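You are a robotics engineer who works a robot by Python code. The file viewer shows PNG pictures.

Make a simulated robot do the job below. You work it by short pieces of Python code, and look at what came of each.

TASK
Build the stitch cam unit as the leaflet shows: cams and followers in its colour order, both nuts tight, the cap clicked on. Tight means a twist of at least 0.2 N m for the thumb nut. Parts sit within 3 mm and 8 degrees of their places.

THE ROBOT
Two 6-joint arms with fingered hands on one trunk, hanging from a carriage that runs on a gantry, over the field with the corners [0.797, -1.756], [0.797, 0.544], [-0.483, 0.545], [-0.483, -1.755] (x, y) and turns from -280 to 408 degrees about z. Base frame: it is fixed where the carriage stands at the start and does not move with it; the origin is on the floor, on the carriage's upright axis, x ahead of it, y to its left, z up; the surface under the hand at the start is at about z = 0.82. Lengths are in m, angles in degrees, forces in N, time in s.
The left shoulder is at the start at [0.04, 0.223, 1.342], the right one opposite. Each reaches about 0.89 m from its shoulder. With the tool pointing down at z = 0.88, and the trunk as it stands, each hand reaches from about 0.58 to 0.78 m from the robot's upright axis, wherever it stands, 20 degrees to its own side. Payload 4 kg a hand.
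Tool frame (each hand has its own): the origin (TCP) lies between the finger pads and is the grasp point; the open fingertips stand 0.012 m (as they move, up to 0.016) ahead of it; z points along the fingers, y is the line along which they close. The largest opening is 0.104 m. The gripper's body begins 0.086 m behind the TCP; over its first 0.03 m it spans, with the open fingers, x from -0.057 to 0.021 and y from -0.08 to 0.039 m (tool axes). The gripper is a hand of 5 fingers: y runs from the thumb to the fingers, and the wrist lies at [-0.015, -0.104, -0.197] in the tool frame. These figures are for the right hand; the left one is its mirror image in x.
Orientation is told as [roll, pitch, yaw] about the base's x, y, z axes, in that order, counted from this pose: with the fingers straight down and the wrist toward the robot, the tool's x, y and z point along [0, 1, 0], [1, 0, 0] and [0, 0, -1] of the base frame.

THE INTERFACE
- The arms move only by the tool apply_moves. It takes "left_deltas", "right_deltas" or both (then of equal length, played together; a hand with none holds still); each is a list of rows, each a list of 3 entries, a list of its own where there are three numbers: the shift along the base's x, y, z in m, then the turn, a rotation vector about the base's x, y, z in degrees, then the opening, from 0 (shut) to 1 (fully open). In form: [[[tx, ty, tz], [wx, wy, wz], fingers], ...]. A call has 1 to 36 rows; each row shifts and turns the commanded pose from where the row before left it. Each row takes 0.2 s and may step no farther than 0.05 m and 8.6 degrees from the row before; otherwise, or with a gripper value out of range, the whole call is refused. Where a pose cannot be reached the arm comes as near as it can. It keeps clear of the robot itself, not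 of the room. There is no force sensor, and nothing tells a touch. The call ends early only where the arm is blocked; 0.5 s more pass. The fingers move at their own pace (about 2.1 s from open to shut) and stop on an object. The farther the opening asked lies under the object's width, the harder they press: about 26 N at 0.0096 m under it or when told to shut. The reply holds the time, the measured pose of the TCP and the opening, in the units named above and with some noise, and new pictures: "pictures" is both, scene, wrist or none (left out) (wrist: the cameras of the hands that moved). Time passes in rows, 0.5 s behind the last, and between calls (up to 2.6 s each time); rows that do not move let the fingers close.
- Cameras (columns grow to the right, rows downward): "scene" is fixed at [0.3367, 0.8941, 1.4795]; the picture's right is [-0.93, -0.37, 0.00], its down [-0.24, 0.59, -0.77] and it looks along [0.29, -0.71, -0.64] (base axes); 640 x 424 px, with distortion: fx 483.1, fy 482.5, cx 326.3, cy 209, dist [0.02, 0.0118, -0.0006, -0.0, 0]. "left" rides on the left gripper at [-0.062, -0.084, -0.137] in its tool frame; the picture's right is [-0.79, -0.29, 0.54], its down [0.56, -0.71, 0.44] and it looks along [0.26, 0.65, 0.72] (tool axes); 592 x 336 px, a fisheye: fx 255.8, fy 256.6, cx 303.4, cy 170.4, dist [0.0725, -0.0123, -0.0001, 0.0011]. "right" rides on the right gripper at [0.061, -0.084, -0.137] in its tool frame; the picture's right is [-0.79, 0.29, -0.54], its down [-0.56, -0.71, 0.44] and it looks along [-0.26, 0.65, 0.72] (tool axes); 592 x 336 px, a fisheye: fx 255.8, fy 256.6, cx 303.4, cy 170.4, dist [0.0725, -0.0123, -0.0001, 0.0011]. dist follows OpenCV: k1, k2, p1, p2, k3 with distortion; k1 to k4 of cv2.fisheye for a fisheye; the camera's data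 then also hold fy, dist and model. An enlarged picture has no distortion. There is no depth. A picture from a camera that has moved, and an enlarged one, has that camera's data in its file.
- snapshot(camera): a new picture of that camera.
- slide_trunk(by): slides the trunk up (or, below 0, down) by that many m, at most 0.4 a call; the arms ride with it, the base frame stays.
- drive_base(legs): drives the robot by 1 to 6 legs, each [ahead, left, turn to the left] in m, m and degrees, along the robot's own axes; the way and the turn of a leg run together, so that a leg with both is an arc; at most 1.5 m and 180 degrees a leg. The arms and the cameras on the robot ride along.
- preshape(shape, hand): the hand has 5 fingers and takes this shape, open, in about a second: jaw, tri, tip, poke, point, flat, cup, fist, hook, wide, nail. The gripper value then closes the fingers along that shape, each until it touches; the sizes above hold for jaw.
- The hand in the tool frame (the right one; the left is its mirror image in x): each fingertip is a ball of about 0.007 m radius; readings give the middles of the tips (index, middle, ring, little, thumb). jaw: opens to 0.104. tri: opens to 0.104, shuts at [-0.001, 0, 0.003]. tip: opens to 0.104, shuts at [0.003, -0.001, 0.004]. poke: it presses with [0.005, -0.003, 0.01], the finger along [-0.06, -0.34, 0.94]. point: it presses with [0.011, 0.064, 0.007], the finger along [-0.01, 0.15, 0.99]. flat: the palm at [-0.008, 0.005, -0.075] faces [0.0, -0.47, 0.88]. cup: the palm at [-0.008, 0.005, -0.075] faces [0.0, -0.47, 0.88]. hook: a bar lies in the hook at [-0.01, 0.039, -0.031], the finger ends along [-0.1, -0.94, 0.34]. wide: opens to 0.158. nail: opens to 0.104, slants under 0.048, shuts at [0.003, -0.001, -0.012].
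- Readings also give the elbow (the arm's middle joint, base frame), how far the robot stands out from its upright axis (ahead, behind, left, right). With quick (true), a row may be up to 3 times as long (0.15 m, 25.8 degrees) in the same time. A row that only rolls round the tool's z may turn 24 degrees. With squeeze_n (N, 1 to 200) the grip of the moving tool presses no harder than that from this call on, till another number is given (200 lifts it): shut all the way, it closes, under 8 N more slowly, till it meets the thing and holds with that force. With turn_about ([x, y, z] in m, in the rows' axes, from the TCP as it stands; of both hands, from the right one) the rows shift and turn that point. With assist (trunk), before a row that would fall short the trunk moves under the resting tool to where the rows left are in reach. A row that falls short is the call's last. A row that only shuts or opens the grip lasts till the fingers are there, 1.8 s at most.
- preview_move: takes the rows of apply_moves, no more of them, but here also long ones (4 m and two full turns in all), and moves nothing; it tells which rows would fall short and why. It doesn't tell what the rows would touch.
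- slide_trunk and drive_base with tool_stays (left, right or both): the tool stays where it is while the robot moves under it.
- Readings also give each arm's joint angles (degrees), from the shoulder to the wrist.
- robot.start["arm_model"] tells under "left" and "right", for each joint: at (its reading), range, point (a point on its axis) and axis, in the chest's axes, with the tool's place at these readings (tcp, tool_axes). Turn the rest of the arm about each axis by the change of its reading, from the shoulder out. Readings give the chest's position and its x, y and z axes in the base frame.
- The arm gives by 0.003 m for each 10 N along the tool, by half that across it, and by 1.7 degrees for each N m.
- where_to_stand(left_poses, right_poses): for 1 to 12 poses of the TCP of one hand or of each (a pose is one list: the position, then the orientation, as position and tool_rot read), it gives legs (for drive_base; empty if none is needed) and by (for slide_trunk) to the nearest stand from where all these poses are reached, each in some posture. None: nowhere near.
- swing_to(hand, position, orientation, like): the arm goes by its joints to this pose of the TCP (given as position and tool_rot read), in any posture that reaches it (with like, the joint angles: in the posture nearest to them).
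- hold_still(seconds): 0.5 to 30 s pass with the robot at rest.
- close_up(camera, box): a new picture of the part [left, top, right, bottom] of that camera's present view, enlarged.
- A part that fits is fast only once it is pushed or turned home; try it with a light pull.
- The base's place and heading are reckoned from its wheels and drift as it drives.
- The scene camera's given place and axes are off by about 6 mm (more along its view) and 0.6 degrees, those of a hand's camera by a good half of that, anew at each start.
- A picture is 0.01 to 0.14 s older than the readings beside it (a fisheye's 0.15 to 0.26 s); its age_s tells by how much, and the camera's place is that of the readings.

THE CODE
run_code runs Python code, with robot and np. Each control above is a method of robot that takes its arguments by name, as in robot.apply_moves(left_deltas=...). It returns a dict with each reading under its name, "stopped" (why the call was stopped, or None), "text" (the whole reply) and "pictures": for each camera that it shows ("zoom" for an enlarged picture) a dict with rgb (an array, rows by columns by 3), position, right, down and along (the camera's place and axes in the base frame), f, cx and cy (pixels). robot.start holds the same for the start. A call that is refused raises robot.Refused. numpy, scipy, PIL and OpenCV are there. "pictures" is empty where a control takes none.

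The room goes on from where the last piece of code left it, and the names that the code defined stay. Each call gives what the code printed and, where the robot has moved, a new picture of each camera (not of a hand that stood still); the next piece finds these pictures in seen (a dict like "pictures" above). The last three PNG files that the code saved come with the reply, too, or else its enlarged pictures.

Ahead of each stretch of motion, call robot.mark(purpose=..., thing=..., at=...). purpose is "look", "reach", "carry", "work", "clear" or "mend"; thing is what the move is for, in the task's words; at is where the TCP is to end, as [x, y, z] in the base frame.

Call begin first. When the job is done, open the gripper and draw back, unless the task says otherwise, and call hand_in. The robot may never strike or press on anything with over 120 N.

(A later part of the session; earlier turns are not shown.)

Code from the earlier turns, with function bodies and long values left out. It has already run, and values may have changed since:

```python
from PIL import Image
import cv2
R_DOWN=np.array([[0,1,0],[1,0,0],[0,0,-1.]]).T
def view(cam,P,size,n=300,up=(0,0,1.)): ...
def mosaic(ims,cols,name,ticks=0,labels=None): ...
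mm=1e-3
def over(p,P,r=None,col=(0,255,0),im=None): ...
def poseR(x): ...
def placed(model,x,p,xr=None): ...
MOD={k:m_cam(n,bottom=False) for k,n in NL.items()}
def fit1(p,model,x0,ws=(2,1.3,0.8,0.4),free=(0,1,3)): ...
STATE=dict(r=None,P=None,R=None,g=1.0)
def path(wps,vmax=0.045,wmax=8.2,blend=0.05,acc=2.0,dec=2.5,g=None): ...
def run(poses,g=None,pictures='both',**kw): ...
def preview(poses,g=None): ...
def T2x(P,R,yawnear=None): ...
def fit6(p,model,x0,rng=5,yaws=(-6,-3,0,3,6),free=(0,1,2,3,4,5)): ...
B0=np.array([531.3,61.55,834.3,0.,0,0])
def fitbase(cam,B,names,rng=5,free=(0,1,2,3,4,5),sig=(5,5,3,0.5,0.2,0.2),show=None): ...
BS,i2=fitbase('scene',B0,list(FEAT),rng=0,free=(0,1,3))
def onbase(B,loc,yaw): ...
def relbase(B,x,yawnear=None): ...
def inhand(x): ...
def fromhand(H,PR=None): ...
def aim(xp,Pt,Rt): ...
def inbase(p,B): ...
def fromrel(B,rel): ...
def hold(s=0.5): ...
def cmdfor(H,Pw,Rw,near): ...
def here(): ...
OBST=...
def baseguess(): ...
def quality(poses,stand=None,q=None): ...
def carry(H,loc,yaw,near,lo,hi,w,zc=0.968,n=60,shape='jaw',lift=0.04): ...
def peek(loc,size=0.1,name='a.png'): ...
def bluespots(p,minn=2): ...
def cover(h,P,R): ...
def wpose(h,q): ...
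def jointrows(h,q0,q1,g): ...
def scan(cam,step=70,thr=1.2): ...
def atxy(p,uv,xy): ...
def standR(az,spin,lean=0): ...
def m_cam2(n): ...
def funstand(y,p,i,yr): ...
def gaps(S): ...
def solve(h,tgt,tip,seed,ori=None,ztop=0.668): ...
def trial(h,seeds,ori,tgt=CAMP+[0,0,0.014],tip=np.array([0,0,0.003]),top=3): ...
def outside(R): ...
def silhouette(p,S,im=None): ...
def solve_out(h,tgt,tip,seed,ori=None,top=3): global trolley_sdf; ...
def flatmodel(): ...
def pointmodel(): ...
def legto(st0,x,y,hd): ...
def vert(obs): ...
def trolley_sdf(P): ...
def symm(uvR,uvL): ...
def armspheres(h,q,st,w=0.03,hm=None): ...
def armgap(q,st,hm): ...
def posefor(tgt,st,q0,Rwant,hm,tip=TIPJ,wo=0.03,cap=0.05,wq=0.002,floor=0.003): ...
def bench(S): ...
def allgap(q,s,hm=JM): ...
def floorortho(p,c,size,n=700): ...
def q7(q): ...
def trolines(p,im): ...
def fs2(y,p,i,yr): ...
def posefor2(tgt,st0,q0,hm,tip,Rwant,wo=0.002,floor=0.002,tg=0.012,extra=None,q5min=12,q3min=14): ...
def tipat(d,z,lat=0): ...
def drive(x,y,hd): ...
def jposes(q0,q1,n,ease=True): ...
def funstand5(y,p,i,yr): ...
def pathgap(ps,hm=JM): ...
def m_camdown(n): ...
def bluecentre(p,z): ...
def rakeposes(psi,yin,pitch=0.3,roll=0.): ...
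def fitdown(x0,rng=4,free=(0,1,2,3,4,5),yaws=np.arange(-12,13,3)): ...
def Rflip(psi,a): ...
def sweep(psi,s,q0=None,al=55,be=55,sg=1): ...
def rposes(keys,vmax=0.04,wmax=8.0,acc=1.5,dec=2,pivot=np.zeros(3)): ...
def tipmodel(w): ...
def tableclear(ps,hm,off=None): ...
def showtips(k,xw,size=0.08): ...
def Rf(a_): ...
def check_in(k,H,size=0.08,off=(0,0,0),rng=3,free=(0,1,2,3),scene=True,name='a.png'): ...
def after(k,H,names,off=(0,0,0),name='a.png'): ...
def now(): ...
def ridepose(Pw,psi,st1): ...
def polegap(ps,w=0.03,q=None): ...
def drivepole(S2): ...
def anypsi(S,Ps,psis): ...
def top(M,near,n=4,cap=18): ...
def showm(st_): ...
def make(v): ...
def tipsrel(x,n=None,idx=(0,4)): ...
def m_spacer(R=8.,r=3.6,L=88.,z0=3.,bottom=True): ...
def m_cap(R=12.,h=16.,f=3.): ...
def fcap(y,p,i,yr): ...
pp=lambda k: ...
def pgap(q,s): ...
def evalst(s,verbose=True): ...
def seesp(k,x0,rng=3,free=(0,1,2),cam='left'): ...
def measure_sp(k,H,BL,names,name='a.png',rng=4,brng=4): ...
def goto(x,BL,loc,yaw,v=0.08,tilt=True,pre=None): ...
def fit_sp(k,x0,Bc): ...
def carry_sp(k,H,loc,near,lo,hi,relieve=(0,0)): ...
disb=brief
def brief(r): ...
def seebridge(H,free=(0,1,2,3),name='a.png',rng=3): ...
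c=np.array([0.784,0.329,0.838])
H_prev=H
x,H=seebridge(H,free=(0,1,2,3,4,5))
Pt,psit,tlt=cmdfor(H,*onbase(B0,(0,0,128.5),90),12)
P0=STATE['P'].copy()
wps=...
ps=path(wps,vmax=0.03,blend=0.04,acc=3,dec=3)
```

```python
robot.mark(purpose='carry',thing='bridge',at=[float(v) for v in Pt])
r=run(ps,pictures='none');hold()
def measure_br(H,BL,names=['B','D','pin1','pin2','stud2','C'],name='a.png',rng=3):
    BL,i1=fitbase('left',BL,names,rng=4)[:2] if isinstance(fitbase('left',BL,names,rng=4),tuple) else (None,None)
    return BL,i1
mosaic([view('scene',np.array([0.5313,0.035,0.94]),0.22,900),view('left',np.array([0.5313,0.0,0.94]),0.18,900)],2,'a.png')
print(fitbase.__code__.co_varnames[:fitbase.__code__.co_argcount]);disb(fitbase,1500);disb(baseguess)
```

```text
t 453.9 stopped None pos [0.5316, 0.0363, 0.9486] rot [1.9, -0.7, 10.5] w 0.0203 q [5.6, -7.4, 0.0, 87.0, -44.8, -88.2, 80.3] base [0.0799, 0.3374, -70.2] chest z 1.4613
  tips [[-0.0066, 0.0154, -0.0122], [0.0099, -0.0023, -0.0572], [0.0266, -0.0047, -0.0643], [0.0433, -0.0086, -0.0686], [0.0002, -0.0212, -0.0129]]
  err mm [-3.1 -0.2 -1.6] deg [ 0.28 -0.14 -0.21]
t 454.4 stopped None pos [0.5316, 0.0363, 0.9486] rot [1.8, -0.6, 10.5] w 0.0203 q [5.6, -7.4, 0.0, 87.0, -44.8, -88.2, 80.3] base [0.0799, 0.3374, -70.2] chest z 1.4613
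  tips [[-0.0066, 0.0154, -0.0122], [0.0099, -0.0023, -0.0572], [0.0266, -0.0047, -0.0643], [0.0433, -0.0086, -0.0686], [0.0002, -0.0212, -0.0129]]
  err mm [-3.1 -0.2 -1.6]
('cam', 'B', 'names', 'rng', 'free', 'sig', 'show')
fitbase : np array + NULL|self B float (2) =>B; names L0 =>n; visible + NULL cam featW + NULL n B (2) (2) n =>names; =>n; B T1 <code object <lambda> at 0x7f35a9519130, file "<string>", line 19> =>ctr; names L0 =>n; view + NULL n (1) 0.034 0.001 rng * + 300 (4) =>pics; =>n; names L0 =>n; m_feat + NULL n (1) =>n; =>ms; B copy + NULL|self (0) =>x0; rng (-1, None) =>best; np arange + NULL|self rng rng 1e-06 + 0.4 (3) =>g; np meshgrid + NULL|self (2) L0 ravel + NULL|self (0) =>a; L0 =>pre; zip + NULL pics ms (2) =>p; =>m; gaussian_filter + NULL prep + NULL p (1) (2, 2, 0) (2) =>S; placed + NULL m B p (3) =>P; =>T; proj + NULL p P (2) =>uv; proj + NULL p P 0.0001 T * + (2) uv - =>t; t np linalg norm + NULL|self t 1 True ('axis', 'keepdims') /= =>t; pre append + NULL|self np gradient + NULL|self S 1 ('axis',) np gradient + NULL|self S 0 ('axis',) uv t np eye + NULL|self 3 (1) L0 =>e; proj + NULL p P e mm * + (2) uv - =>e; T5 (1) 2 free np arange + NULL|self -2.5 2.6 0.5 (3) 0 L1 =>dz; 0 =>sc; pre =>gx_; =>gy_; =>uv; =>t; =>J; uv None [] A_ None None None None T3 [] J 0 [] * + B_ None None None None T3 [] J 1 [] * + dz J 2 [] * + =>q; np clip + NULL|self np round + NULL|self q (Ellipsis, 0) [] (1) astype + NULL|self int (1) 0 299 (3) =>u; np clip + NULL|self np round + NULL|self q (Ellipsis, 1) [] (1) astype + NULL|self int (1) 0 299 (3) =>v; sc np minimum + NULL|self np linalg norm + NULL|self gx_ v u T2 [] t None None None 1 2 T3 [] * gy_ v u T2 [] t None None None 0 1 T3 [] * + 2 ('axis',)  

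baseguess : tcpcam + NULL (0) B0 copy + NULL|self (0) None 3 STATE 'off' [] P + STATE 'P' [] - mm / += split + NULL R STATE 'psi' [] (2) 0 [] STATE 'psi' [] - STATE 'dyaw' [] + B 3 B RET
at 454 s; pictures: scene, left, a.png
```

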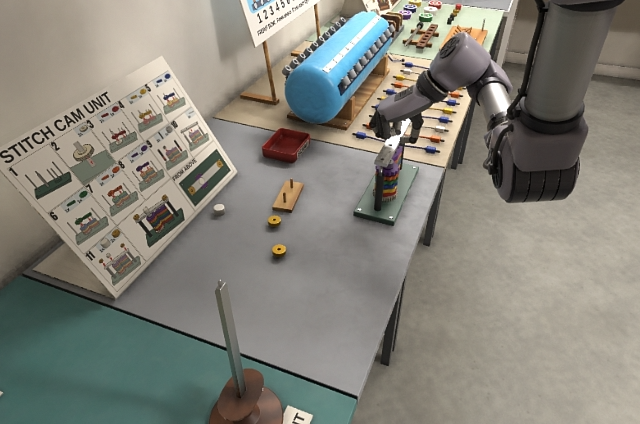

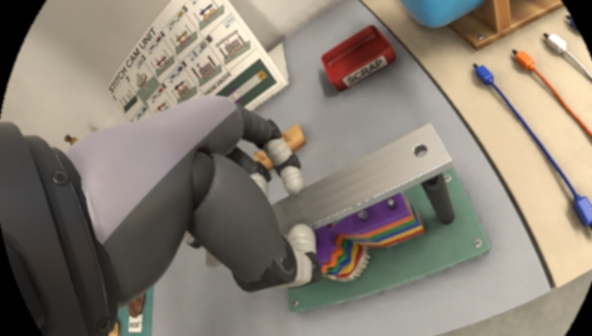

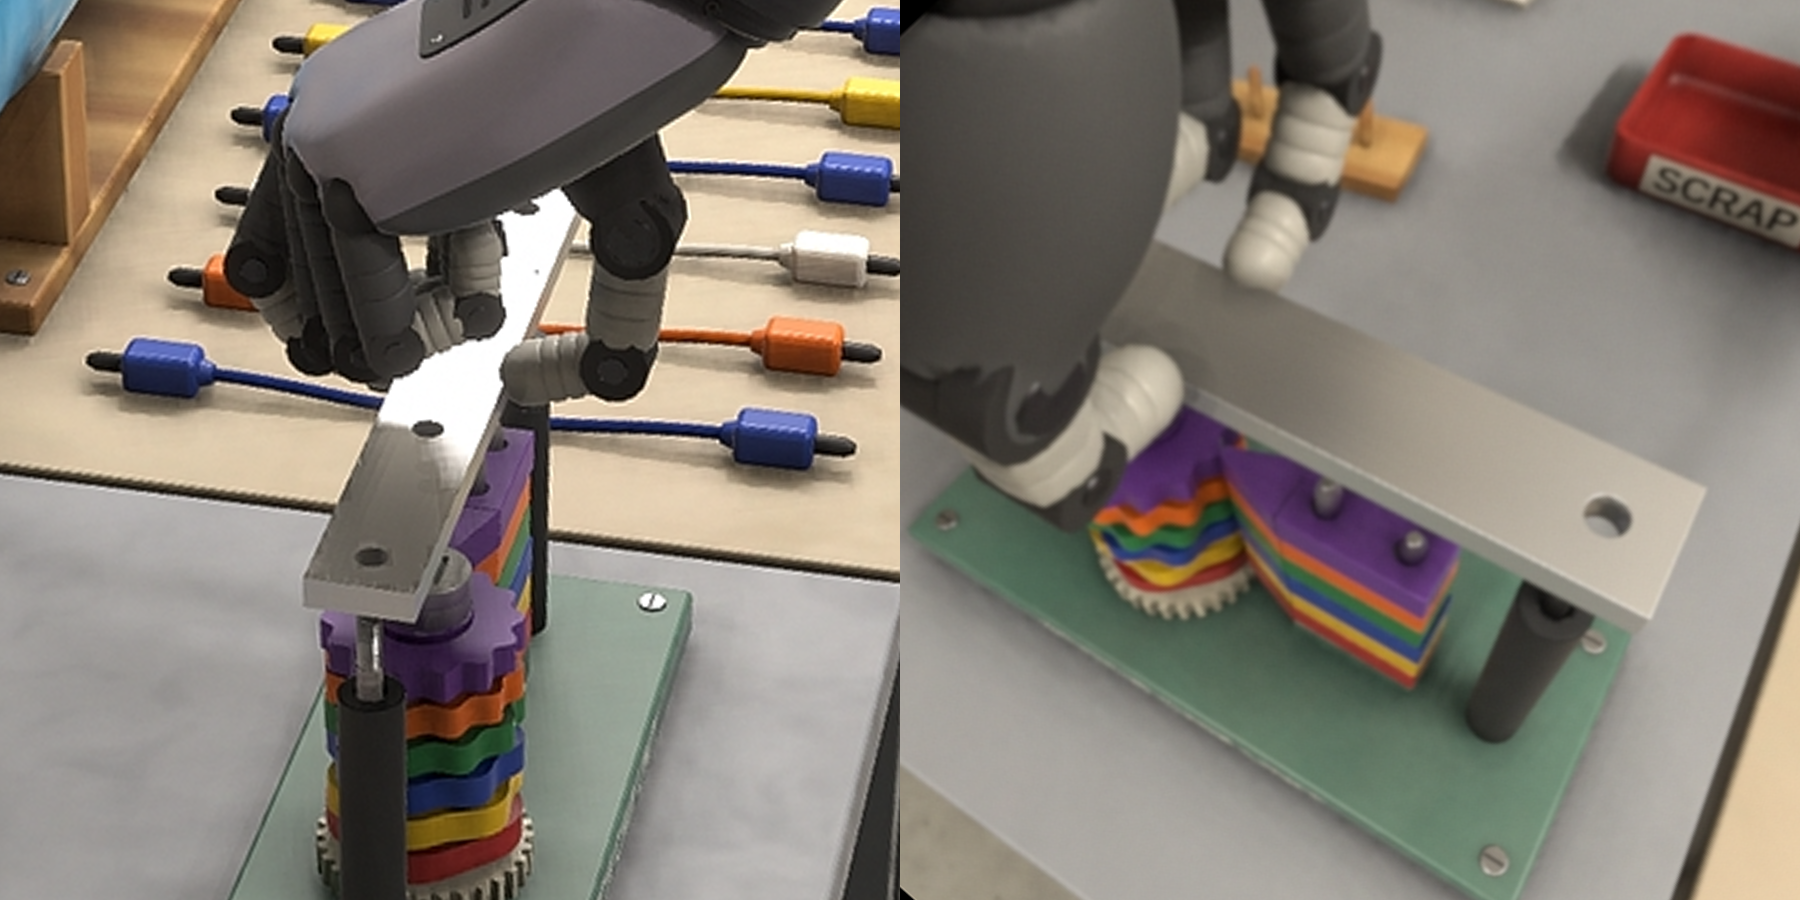

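```python
def measure_br(H,BL,names=['B','D','pin1','pin2','C'],name='a.png',rng=3,brng=5):
    out=fitbase('left',BL,names,rng=brng);BL=out[0];i1=[o for o in out[1:] if isinstance(o,list)][-1]
    rel0=relbase(BL,fromhand(H),90)
    def pic(cam,B,rel,o,size,n): return inbase(view(cam,fromrel(B,rel)[:3]*mm+poseR(fromrel(B,rel))@np.array(o),size,n),B)
    pl=pic('left',BL,rel0,(-0.07,0,0),0.14,800)
    r1,info,_,sd=fit6(pl,MOD['bridge'],rel0,rng=rng,yaws=(-1,0,1));print('hand',np.round(r1,2),info,np.round(sd,2))
    pa=pic('scene',BS,r1,(0.03,0,-0.005),0.09,800)
    pb=pic('scene',BS,r1,(-0.08,0,-0.005),0.09,600)
    r2,info,_,sd=fit6(pa,MOD['bridge'],r1,rng=3,yaws=(-1,0,1),free=(0,1,3));print('scene',np.round(r2,2),info)
    best=None
    for st in (r1,r2,(r1+r2)/2):
        o=fit1([pl,pa,pb],MOD['bridge'],st,ws=(1.5,1.0,0.7,0.5,0.35,0.3),free=(0,1,2,3,4,5))
        sc=sum(i[0] for i in o[1])
        if best is None or sc>best[0]: best=(sc,o)
    rel,info,rr,sd=best[1]
    x=fromrel(BL,rel);H=inhand(x)
    print('JOINT',np.round(rel,2),info,'sd',np.round(sd,2),'in tool',np.round(H[0]/mm,2))
    for nm,s_ in (('stud1',56.2),('shaft',0),('stud2',-109.6)):
        print('  ',nm,'hole bottom vs post',np.round(rel[:3]+poseR(rel)@np.array([s_,0,-8])-np.array([0,s_,0]),2))
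    ims=[over(p,placed(MOD['bridge'],rel,p)[0],r_) for p,r_ in zip((pl,pa,pb),rr)]
    ims[2]=cv2.resize(ims[2],(800,800))
    strip=np.zeros((800,800,3),np.uint8)
    for j,i in enumerate(i1[:9]): strip[(j//3)*266:(j//3)*266+266,(j%3)*266:(j%3)*266+266]=cv2.resize(i,(266,266))
    Image.fromarray(np.vstack([np.hstack(ims[:2]),np.hstack([ims[2],strip])])).save(name)
    return x,H,BL,rel
out=fitbase('left',baseguess(),['B','D','pin1','pin2','C'],rng=5);print([type(o) for o in out])
x,H,BL,rel=measure_br(H,out[0])
```

```text
left base [530.84  61.33 833.42   0.04   0.02   0.25] sd [0.04 0.03 0.09 0.02 0.03 0.05] {'B': 1.0, 'D': 0.95, 'pin1': 0.59, 'pin2': 0.47, 'C': 0.85}
[<class 'numpy.ndarray'>, <class 'list'>]
left base [530.85  61.34 833.39   0.03   0.02   0.26] sd [0.04 0.03 0.09 0.02 0.03 0.04] {'B': 1.0, 'D': 1.0, 'pin1': 0.62, 'pin2': 0.47, 'C': 0.85}
hand [ -1.38  -0.55 127.18  89.72  -0.94  -1.15] [(0.4, 0.035)] [0.24 0.04 0.38 0.15 0.23 0.24]
scene [ -0.62  -1.22 127.18  89.73  -0.94  -1.15] [(0.38, 0.132)]
JOINT [ -0.75  -0.66 127.3   89.74  -0.61   1.48] [(0.32, 0.072), (0.52, 0.053), (0.4, 0.063)] sd [0.02 0.03 0.03 0.01 0.02 0.1 ] in tool [ 24.37   3.63 -11.32]
   stud1 hole bottom vs post [ -0.71  -0.75 118.7 ]
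   shaft hole bottom vs post [ -0.96  -0.75 119.31]
   stud2 hole bottom vs post [ -1.45  -0.74 120.49]
at 454 s; pictures: a.png
```

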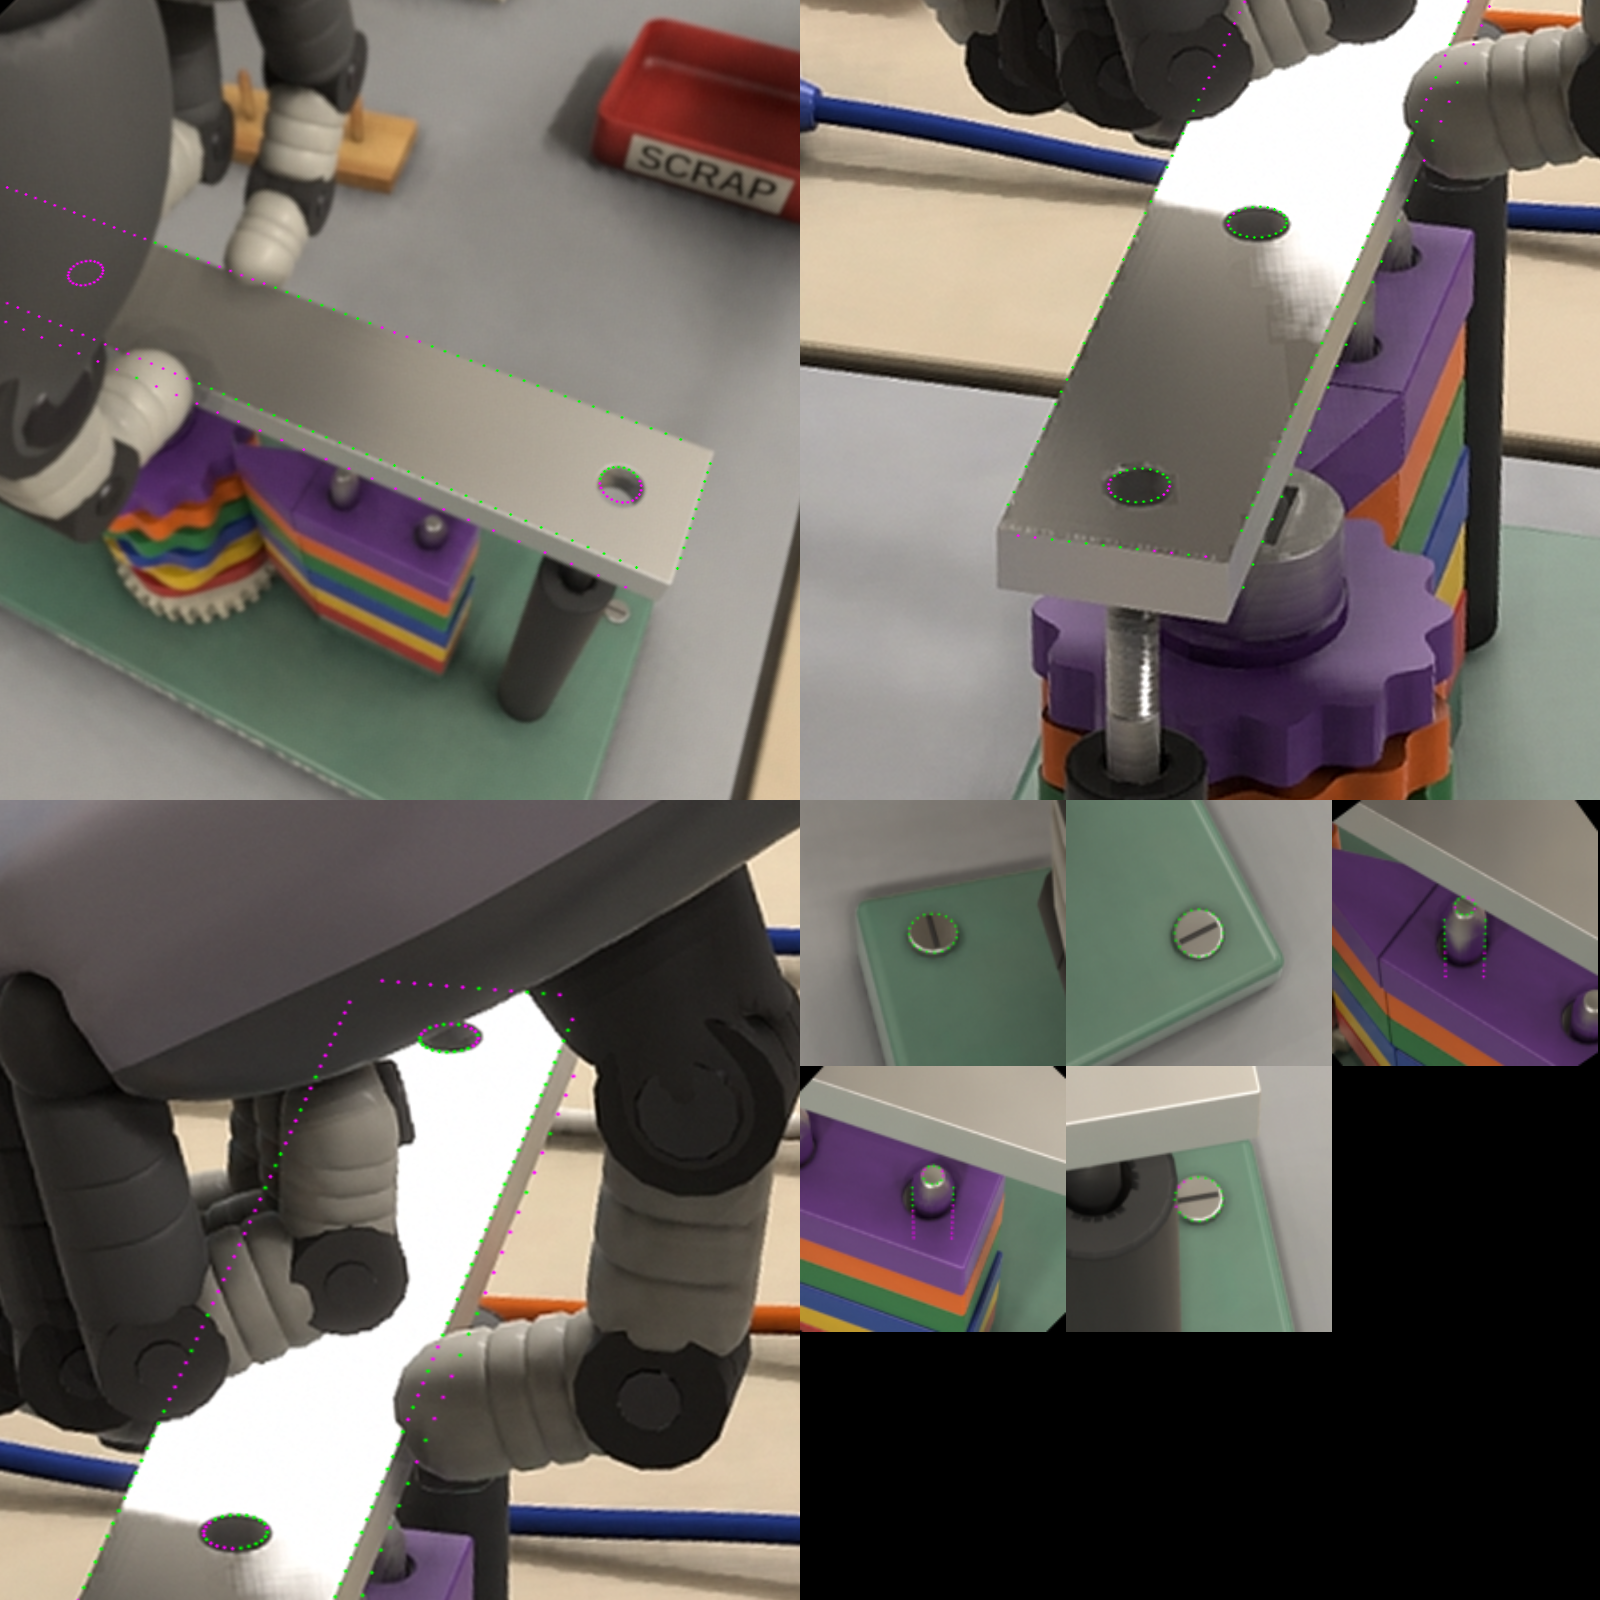

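```python
ps=goto(x,BL,(0,0,122.9),90,v=0.08)
print([np.round(p[0]*1000,1) for p in ps])
robot.mark(purpose='carry',thing='bridge',at=[float(ps[-1][0][0]),float(ps[-1][0][1]),0.919])
r=run(ps,pictures='none');hold()
x,H,BL,rel=measure_br(H,BL)
```

```text
delta [ 1.2  0.8 -4.6] 0.28 [ 0.62 -1.47  0.  ]
[array([535.2,  36.9, 948.2]), array([535.7,  37.2, 946.2]), array([535.9,  37.3, 945.5])]
t 455.2 stopped None pos [0.5347, 0.0362, 0.9447] rot [2.0, -1.9, 11.0] w 0.0203 q [5.7, -7.5, 0.0, 85.4, -46.3, -87.4, 81.8] base [0.0799, 0.3374, -70.2] chest z 1.4613
  tips [[-0.0066, 0.0154, -0.0122], [0.0099, -0.0023, -0.0572], [0.0266, -0.0047, -0.0643], [0.0433, -0.0086, -0.0686], [0.0002, -0.0212, -0.0129]]
  err mm [-1.2 -1.1 -0.8] deg [-0.01  0.18  0.03]
t 455.7 stopped None pos [0.5346, 0.0363, 0.9447] rot [2.0, -1.9, 11.0] w 0.0203 q [5.7, -7.5, 0.0, 85.4, -46.2, -87.4, 81.7] base [0.0799, 0.3374, -70.2] chest z 1.4613
  tips [[-0.0066, 0.0154, -0.0122], [0.0099, -0.0023, -0.0572], [0.0266, -0.0047, -0.0643], [0.0433, -0.0086, -0.0686], [0.0002, -0.0212, -0.0129]]
  err mm [-1.3 -1.  -0.8]
left base [530.62  60.56 833.32  -0.03   0.01   0.22] sd [0.04 0.02 0.08 0.02 0.03 0.04] {'B': 1.0, 'D': 1.0, 'pin1': 0.56, 'pin2': 0.44, 'C': 1.0}
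hand [ -0.37  -0.11 123.06  90.18  -0.51  -2.09] [(0.37, 0.038)] [0.25 0.04 0.38 0.15 0.23 0.25]
scene [  0.28  -0.27 123.06  90.26  -0.51  -2.09] [(0.38, 0.096)]
JOINT [  0.28  -0.25 122.87  90.3   -0.23   0.19] [(0.34, 0.064), (0.52, 0.056), (0.41, 0.078)] sd [0.02 0.03 0.03 0.02 0.02 0.1 ] in tool [ 24.4    3.54 -11.21]
   stud1 hole bottom vs post [ -0.05  -0.28 114.65]
   shaft hole bottom vs post [  0.25  -0.28 114.88]
   stud2 hole bottom vs post [  0.83  -0.28 115.32]
at 456 s; pictures: scene, left, a.png
```

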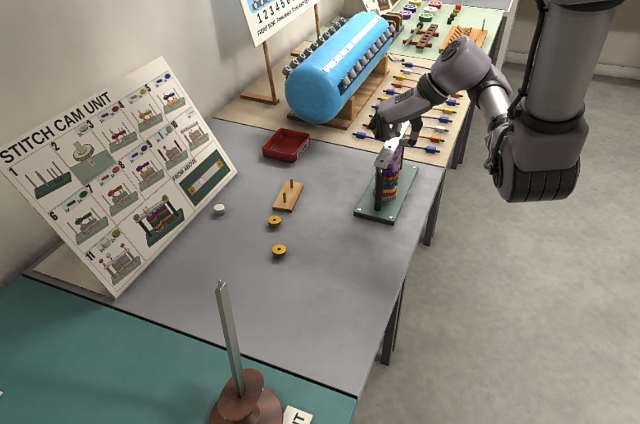

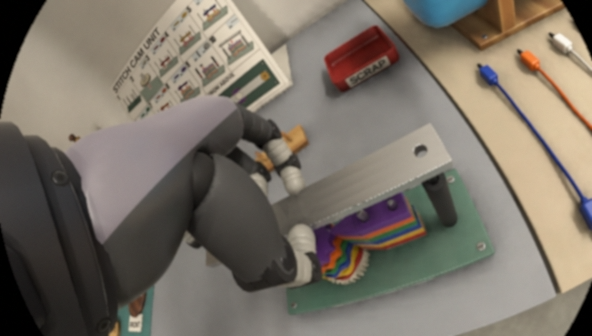

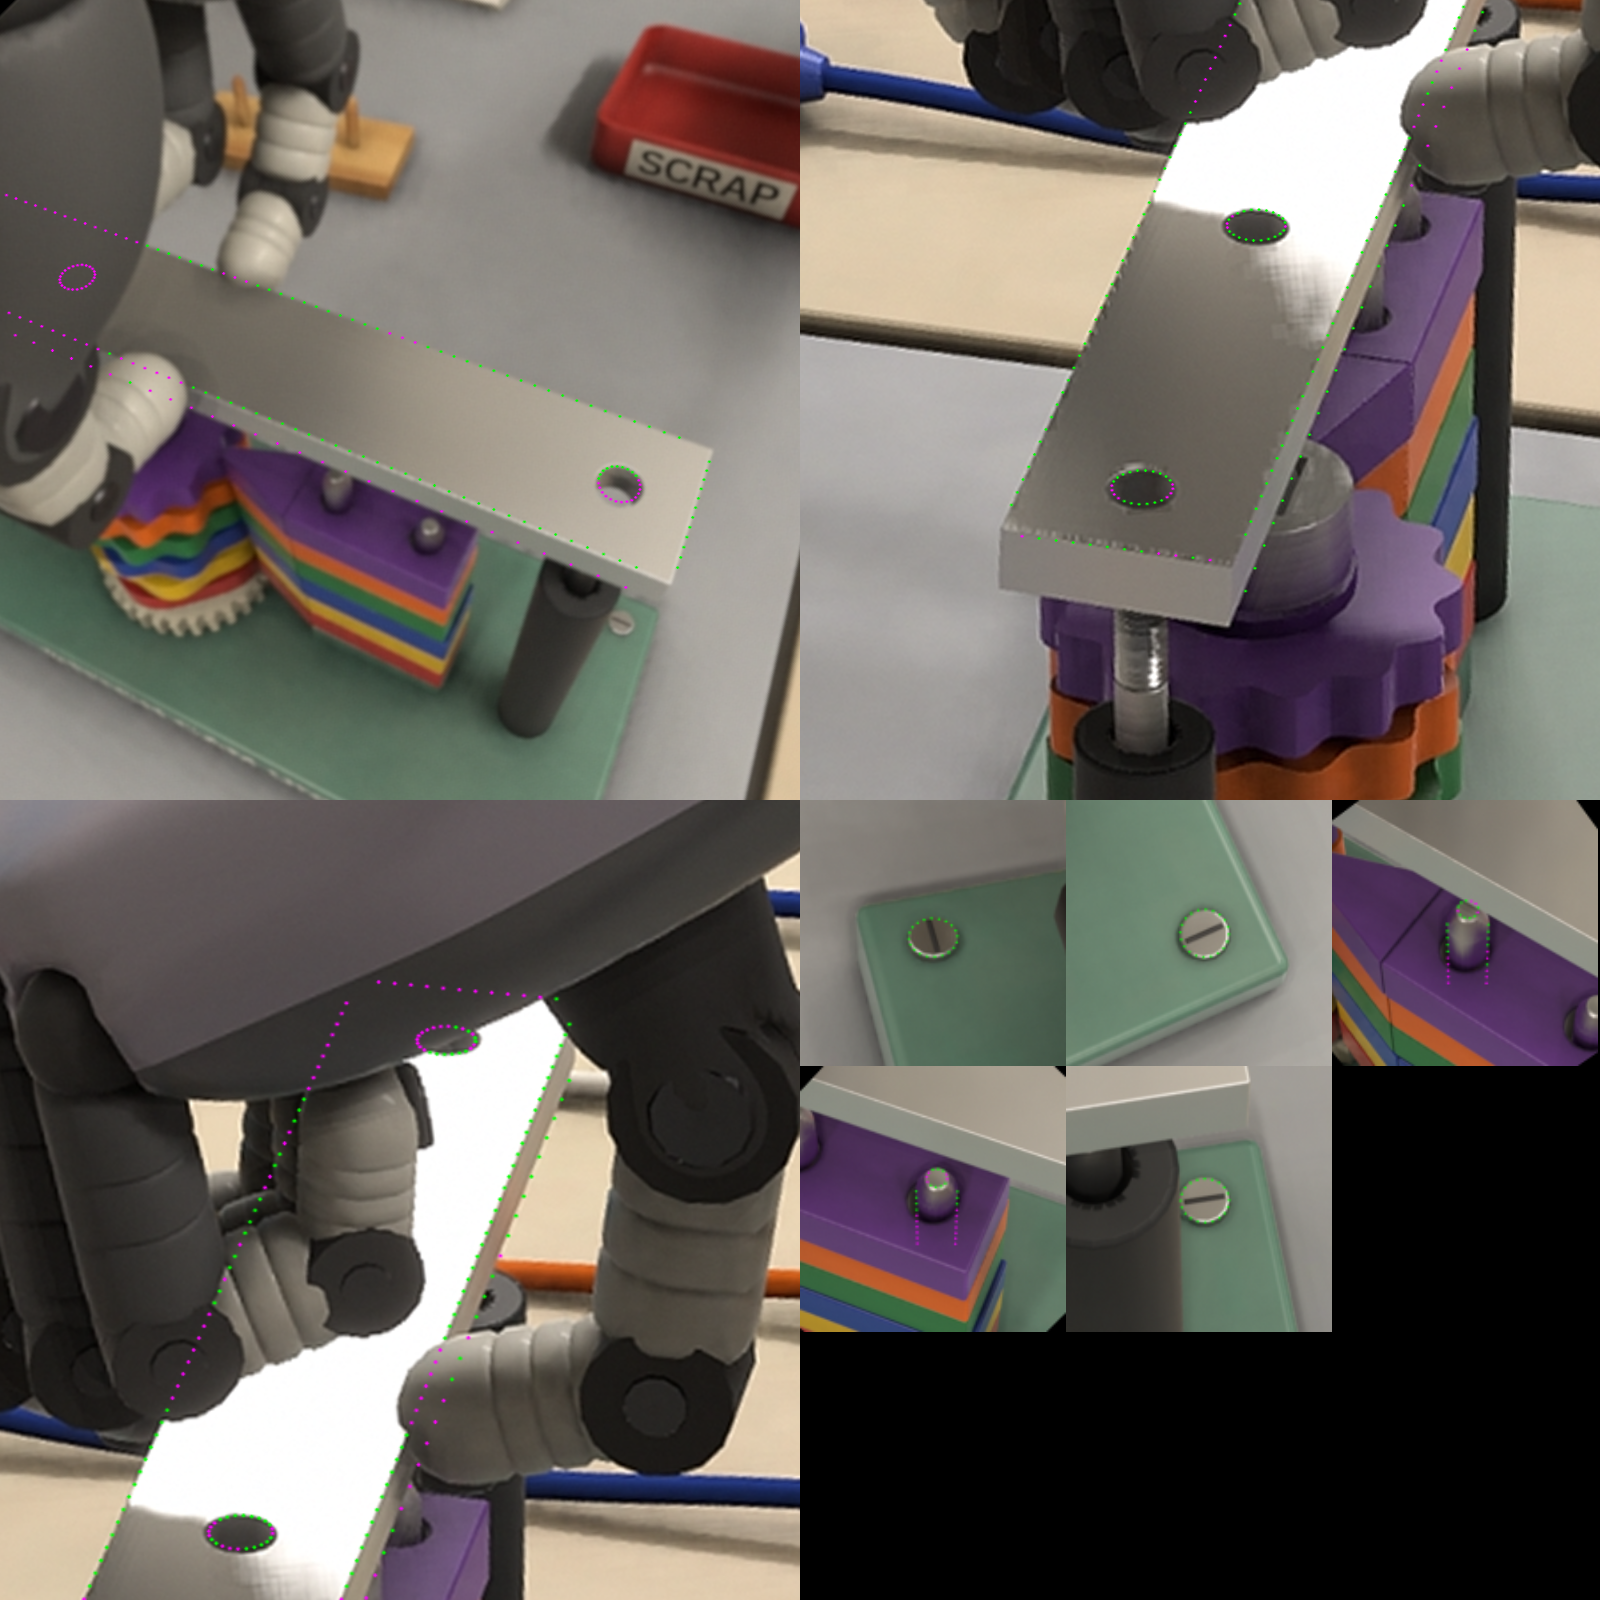

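```python
ps=goto(x,BL,(0,0,113.9),90,v=0.07,pre=1.0)
print([np.round(p[0]*1000,1) for p in ps])
r=run(ps,pictures='none');hold()
x,H,BL,rel=measure_br(H,BL)
```

```text
delta [-0.4  0.3 -9.1] -0.3 [ 0.22 -0.2   0.  ]
[array([535.5,  37.6, 942.7]), array([535.5,  37.6, 940. ]), array([535.5,  37.6, 937.4]), array([535.5,  37.6, 936.5])]
t 456.7 stopped None pos [0.5332, 0.0381, 0.9359] rot [2.2, -2.4, 10.5] w 0.0203 q [5.2, -7.5, 0.0, 84.1, -46.8, -85.9, 82.5] base [0.0799, 0.3374, -70.2] chest z 1.4613
  tips [[-0.0066, 0.0154, -0.0122], [0.0099, -0.0023, -0.0572], [0.0266, -0.0047, -0.0643], [0.0433, -0.0086, -0.0686], [0.0002, -0.0212, -0.0129]]
  err mm [-2.3  0.5 -0.6] deg [ 0.05 -0.09 -0.16]
t 457.2 stopped None pos [0.533, 0.038, 0.9356] rot [2.2, -2.4, 10.5] w 0.0203 q [5.2, -7.5, 0.0, 84.1, -46.8, -85.9, 82.6] base [0.0799, 0.3374, -70.2] chest z 1.4613
  tips [[-0.0066, 0.0154, -0.0122], [0.0099, -0.0023, -0.0572], [0.0266, -0.0047, -0.0643], [0.0433, -0.0086, -0.0686], [0.0002, -0.0212, -0.0129]]
  err mm [-2.5  0.4 -0.9]
left base [531.37  60.03 834.32  -0.03   0.16  -0.15] sd [0.04 0.02 0.08 0.02 0.03 0.04] {'B': 0.95, 'D': 1.0, 'pin1': 0.22, 'pin2': 0.34, 'C': 0.9}
hand [  0.38   1.37 114.35  89.77  -0.18  -2.18] [(0.42, 0.026)] [0.22 0.03 0.35 0.13 0.21 0.22]
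scene [  0.35   1.45 114.35  89.62  -0.18  -2.18] [(0.37, 0.093)]
JOINT [  0.24   1.5  114.61  89.49  -0.6   -1.3 ] [(0.4, 0.059), (0.46, 0.086), (0.4, 0.074)] sd [0.02 0.03 0.04 0.02 0.04 0.12] in tool [ 24.67   2.65 -11.82]
   stud1 hole bottom vs post [  0.92   1.41 106.03]
   shaft hole bottom vs post [  0.42   1.41 106.61]
   stud2 hole bottom vs post [ -0.57   1.42 107.74]
at 457 s; pictures: scene, left, a.png
```

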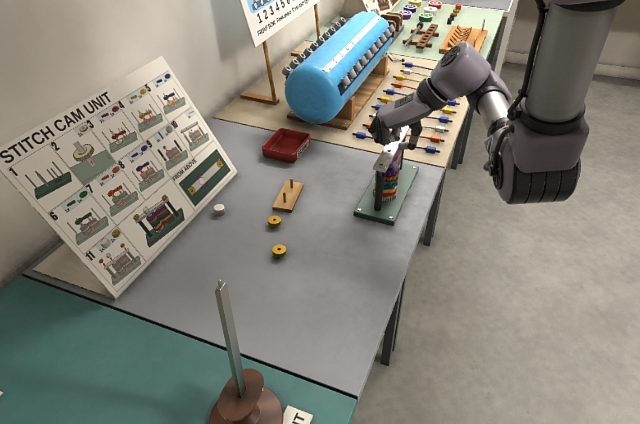

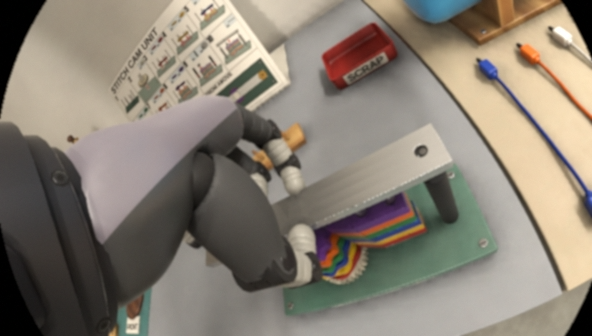

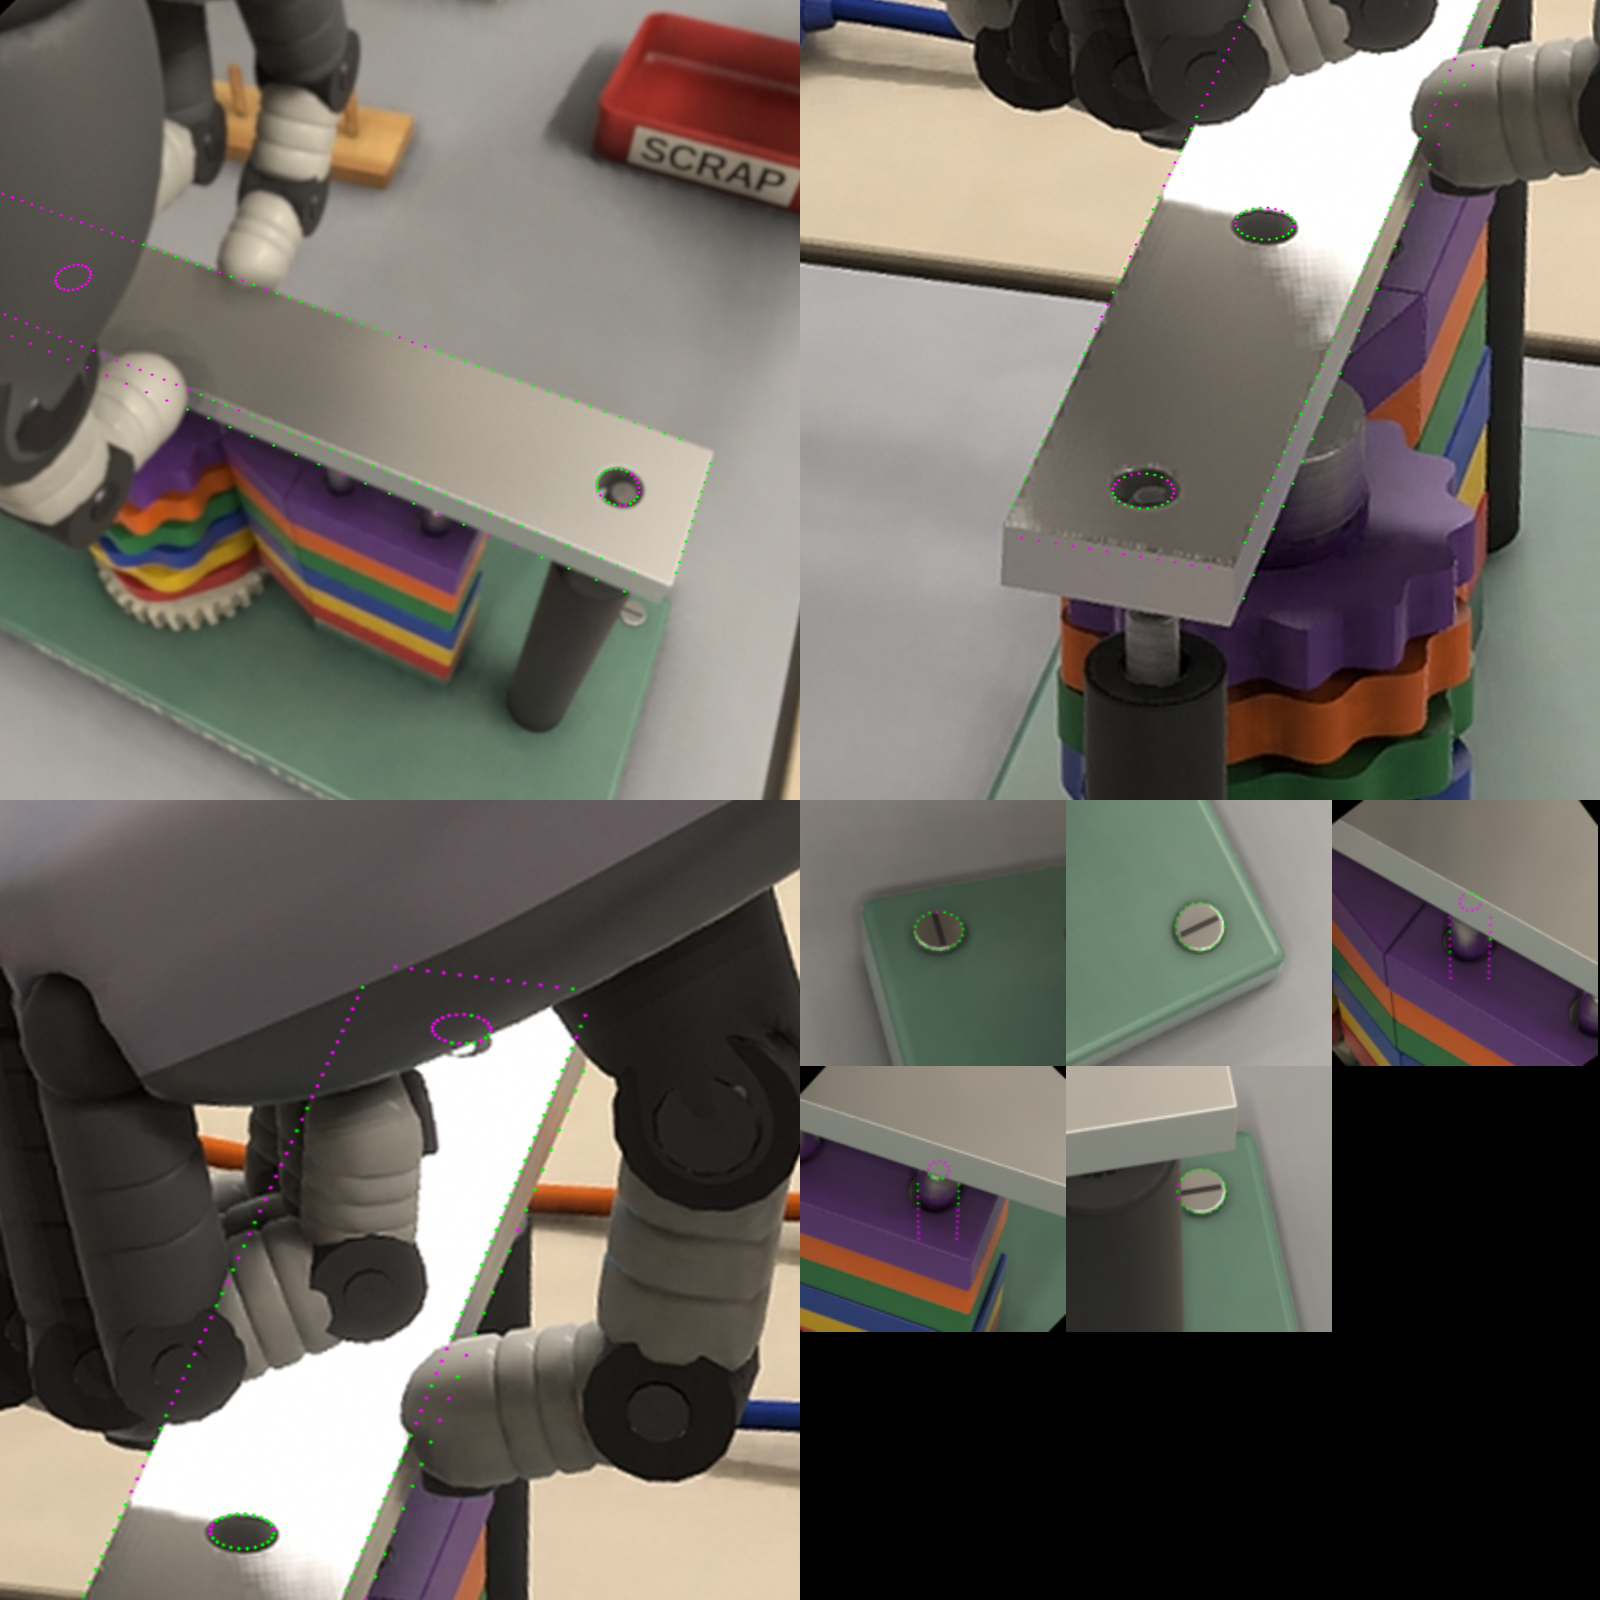

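```python
P0=STATE['P'].copy()
ps=path([(P0+[0,-0.0003,-0.0172],STATE['psi'],0.11,here())],acc=0,dec=1.5)
print([np.round(p[0]*1000,1) for p in ps])
r=run(ps,pictures='none');hold()
x,H,BL,rel=measure_br(H,BL,names=['B','D','C'])
```

```text
[array([535.5,  37.5, 932.5]), array([535.5,  37.5, 928.5]), array([535.5,  37.4, 924.6]), array([535.5,  37.3, 920.6]), array([535.5,  37.3, 919.3])]
t 458.5 stopped None pos [0.5358, 0.0358, 0.9198] rot [2.1, -2.4, 10.5] w 0.0203 q [5.4, -7.1, 0.0, 80.7, -46.6, -83.6, 84.9] base [0.0799, 0.3374, -70.2] chest z 1.4613
  tips [[-0.0068, 0.0156, -0.0105], [0.0099, -0.0023, -0.0572], [0.0266, -0.0047, -0.0643], [0.0433, -0.0086, -0.0686], [0.0003, -0.0202, -0.0137]]
  err mm [ 0.3 -1.5  0.5] deg [-0.05 -0.11 -0.16]
t 459.0 stopped None pos [0.5358, 0.0359, 0.9199] rot [2.1, -2.4, 10.5] w 0.0203 q [5.4, -7.1, 0.0, 80.7, -46.6, -83.6, 84.9] base [0.0799, 0.3374, -70.2] chest z 1.4613
  tips [[-0.0068, 0.0156, -0.0105], [0.0099, -0.0023, -0.0572], [0.0266, -0.0047, -0.0643], [0.0433, -0.0086, -0.0686], [0.0003, -0.0202, -0.0137]]
  err mm [ 0.3 -1.4  0.6]
left base [531.15  61.44 833.73   0.    -0.    -0.26] sd [0.05 0.04 0.08 0.03 0.16 0.24] {'B': 1.0, 'D': 1.0, 'C': 0.4}
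hand [ 0.39  0.13 98.24 90.26  0.21  0.78] [(0.43, 0.043)] [0.28 0.04 0.43 0.15 0.23 0.24]
scene [ 0.67  2.37 98.24 90.09  0.21  0.78] [(0.4, 0.086)]
JOINT [ 0.98  0.17 97.27 89.85 -0.42  1.2 ] [(0.42, 0.082), (0.42, 0.088), (0.34, 0.054)] sd [0.02 0.03 0.05 0.02 0.04 0.12] in tool [ 24.69   2.96 -11.7 ]
   stud1 hole bottom vs post [ 0.95  0.11 88.86]
   shaft hole bottom vs post [ 0.81  0.11 89.27]
   stud2 hole bottom vs post [ 0.53  0.11 90.08]
at 459 s; pictures: scene, left, a.png
```

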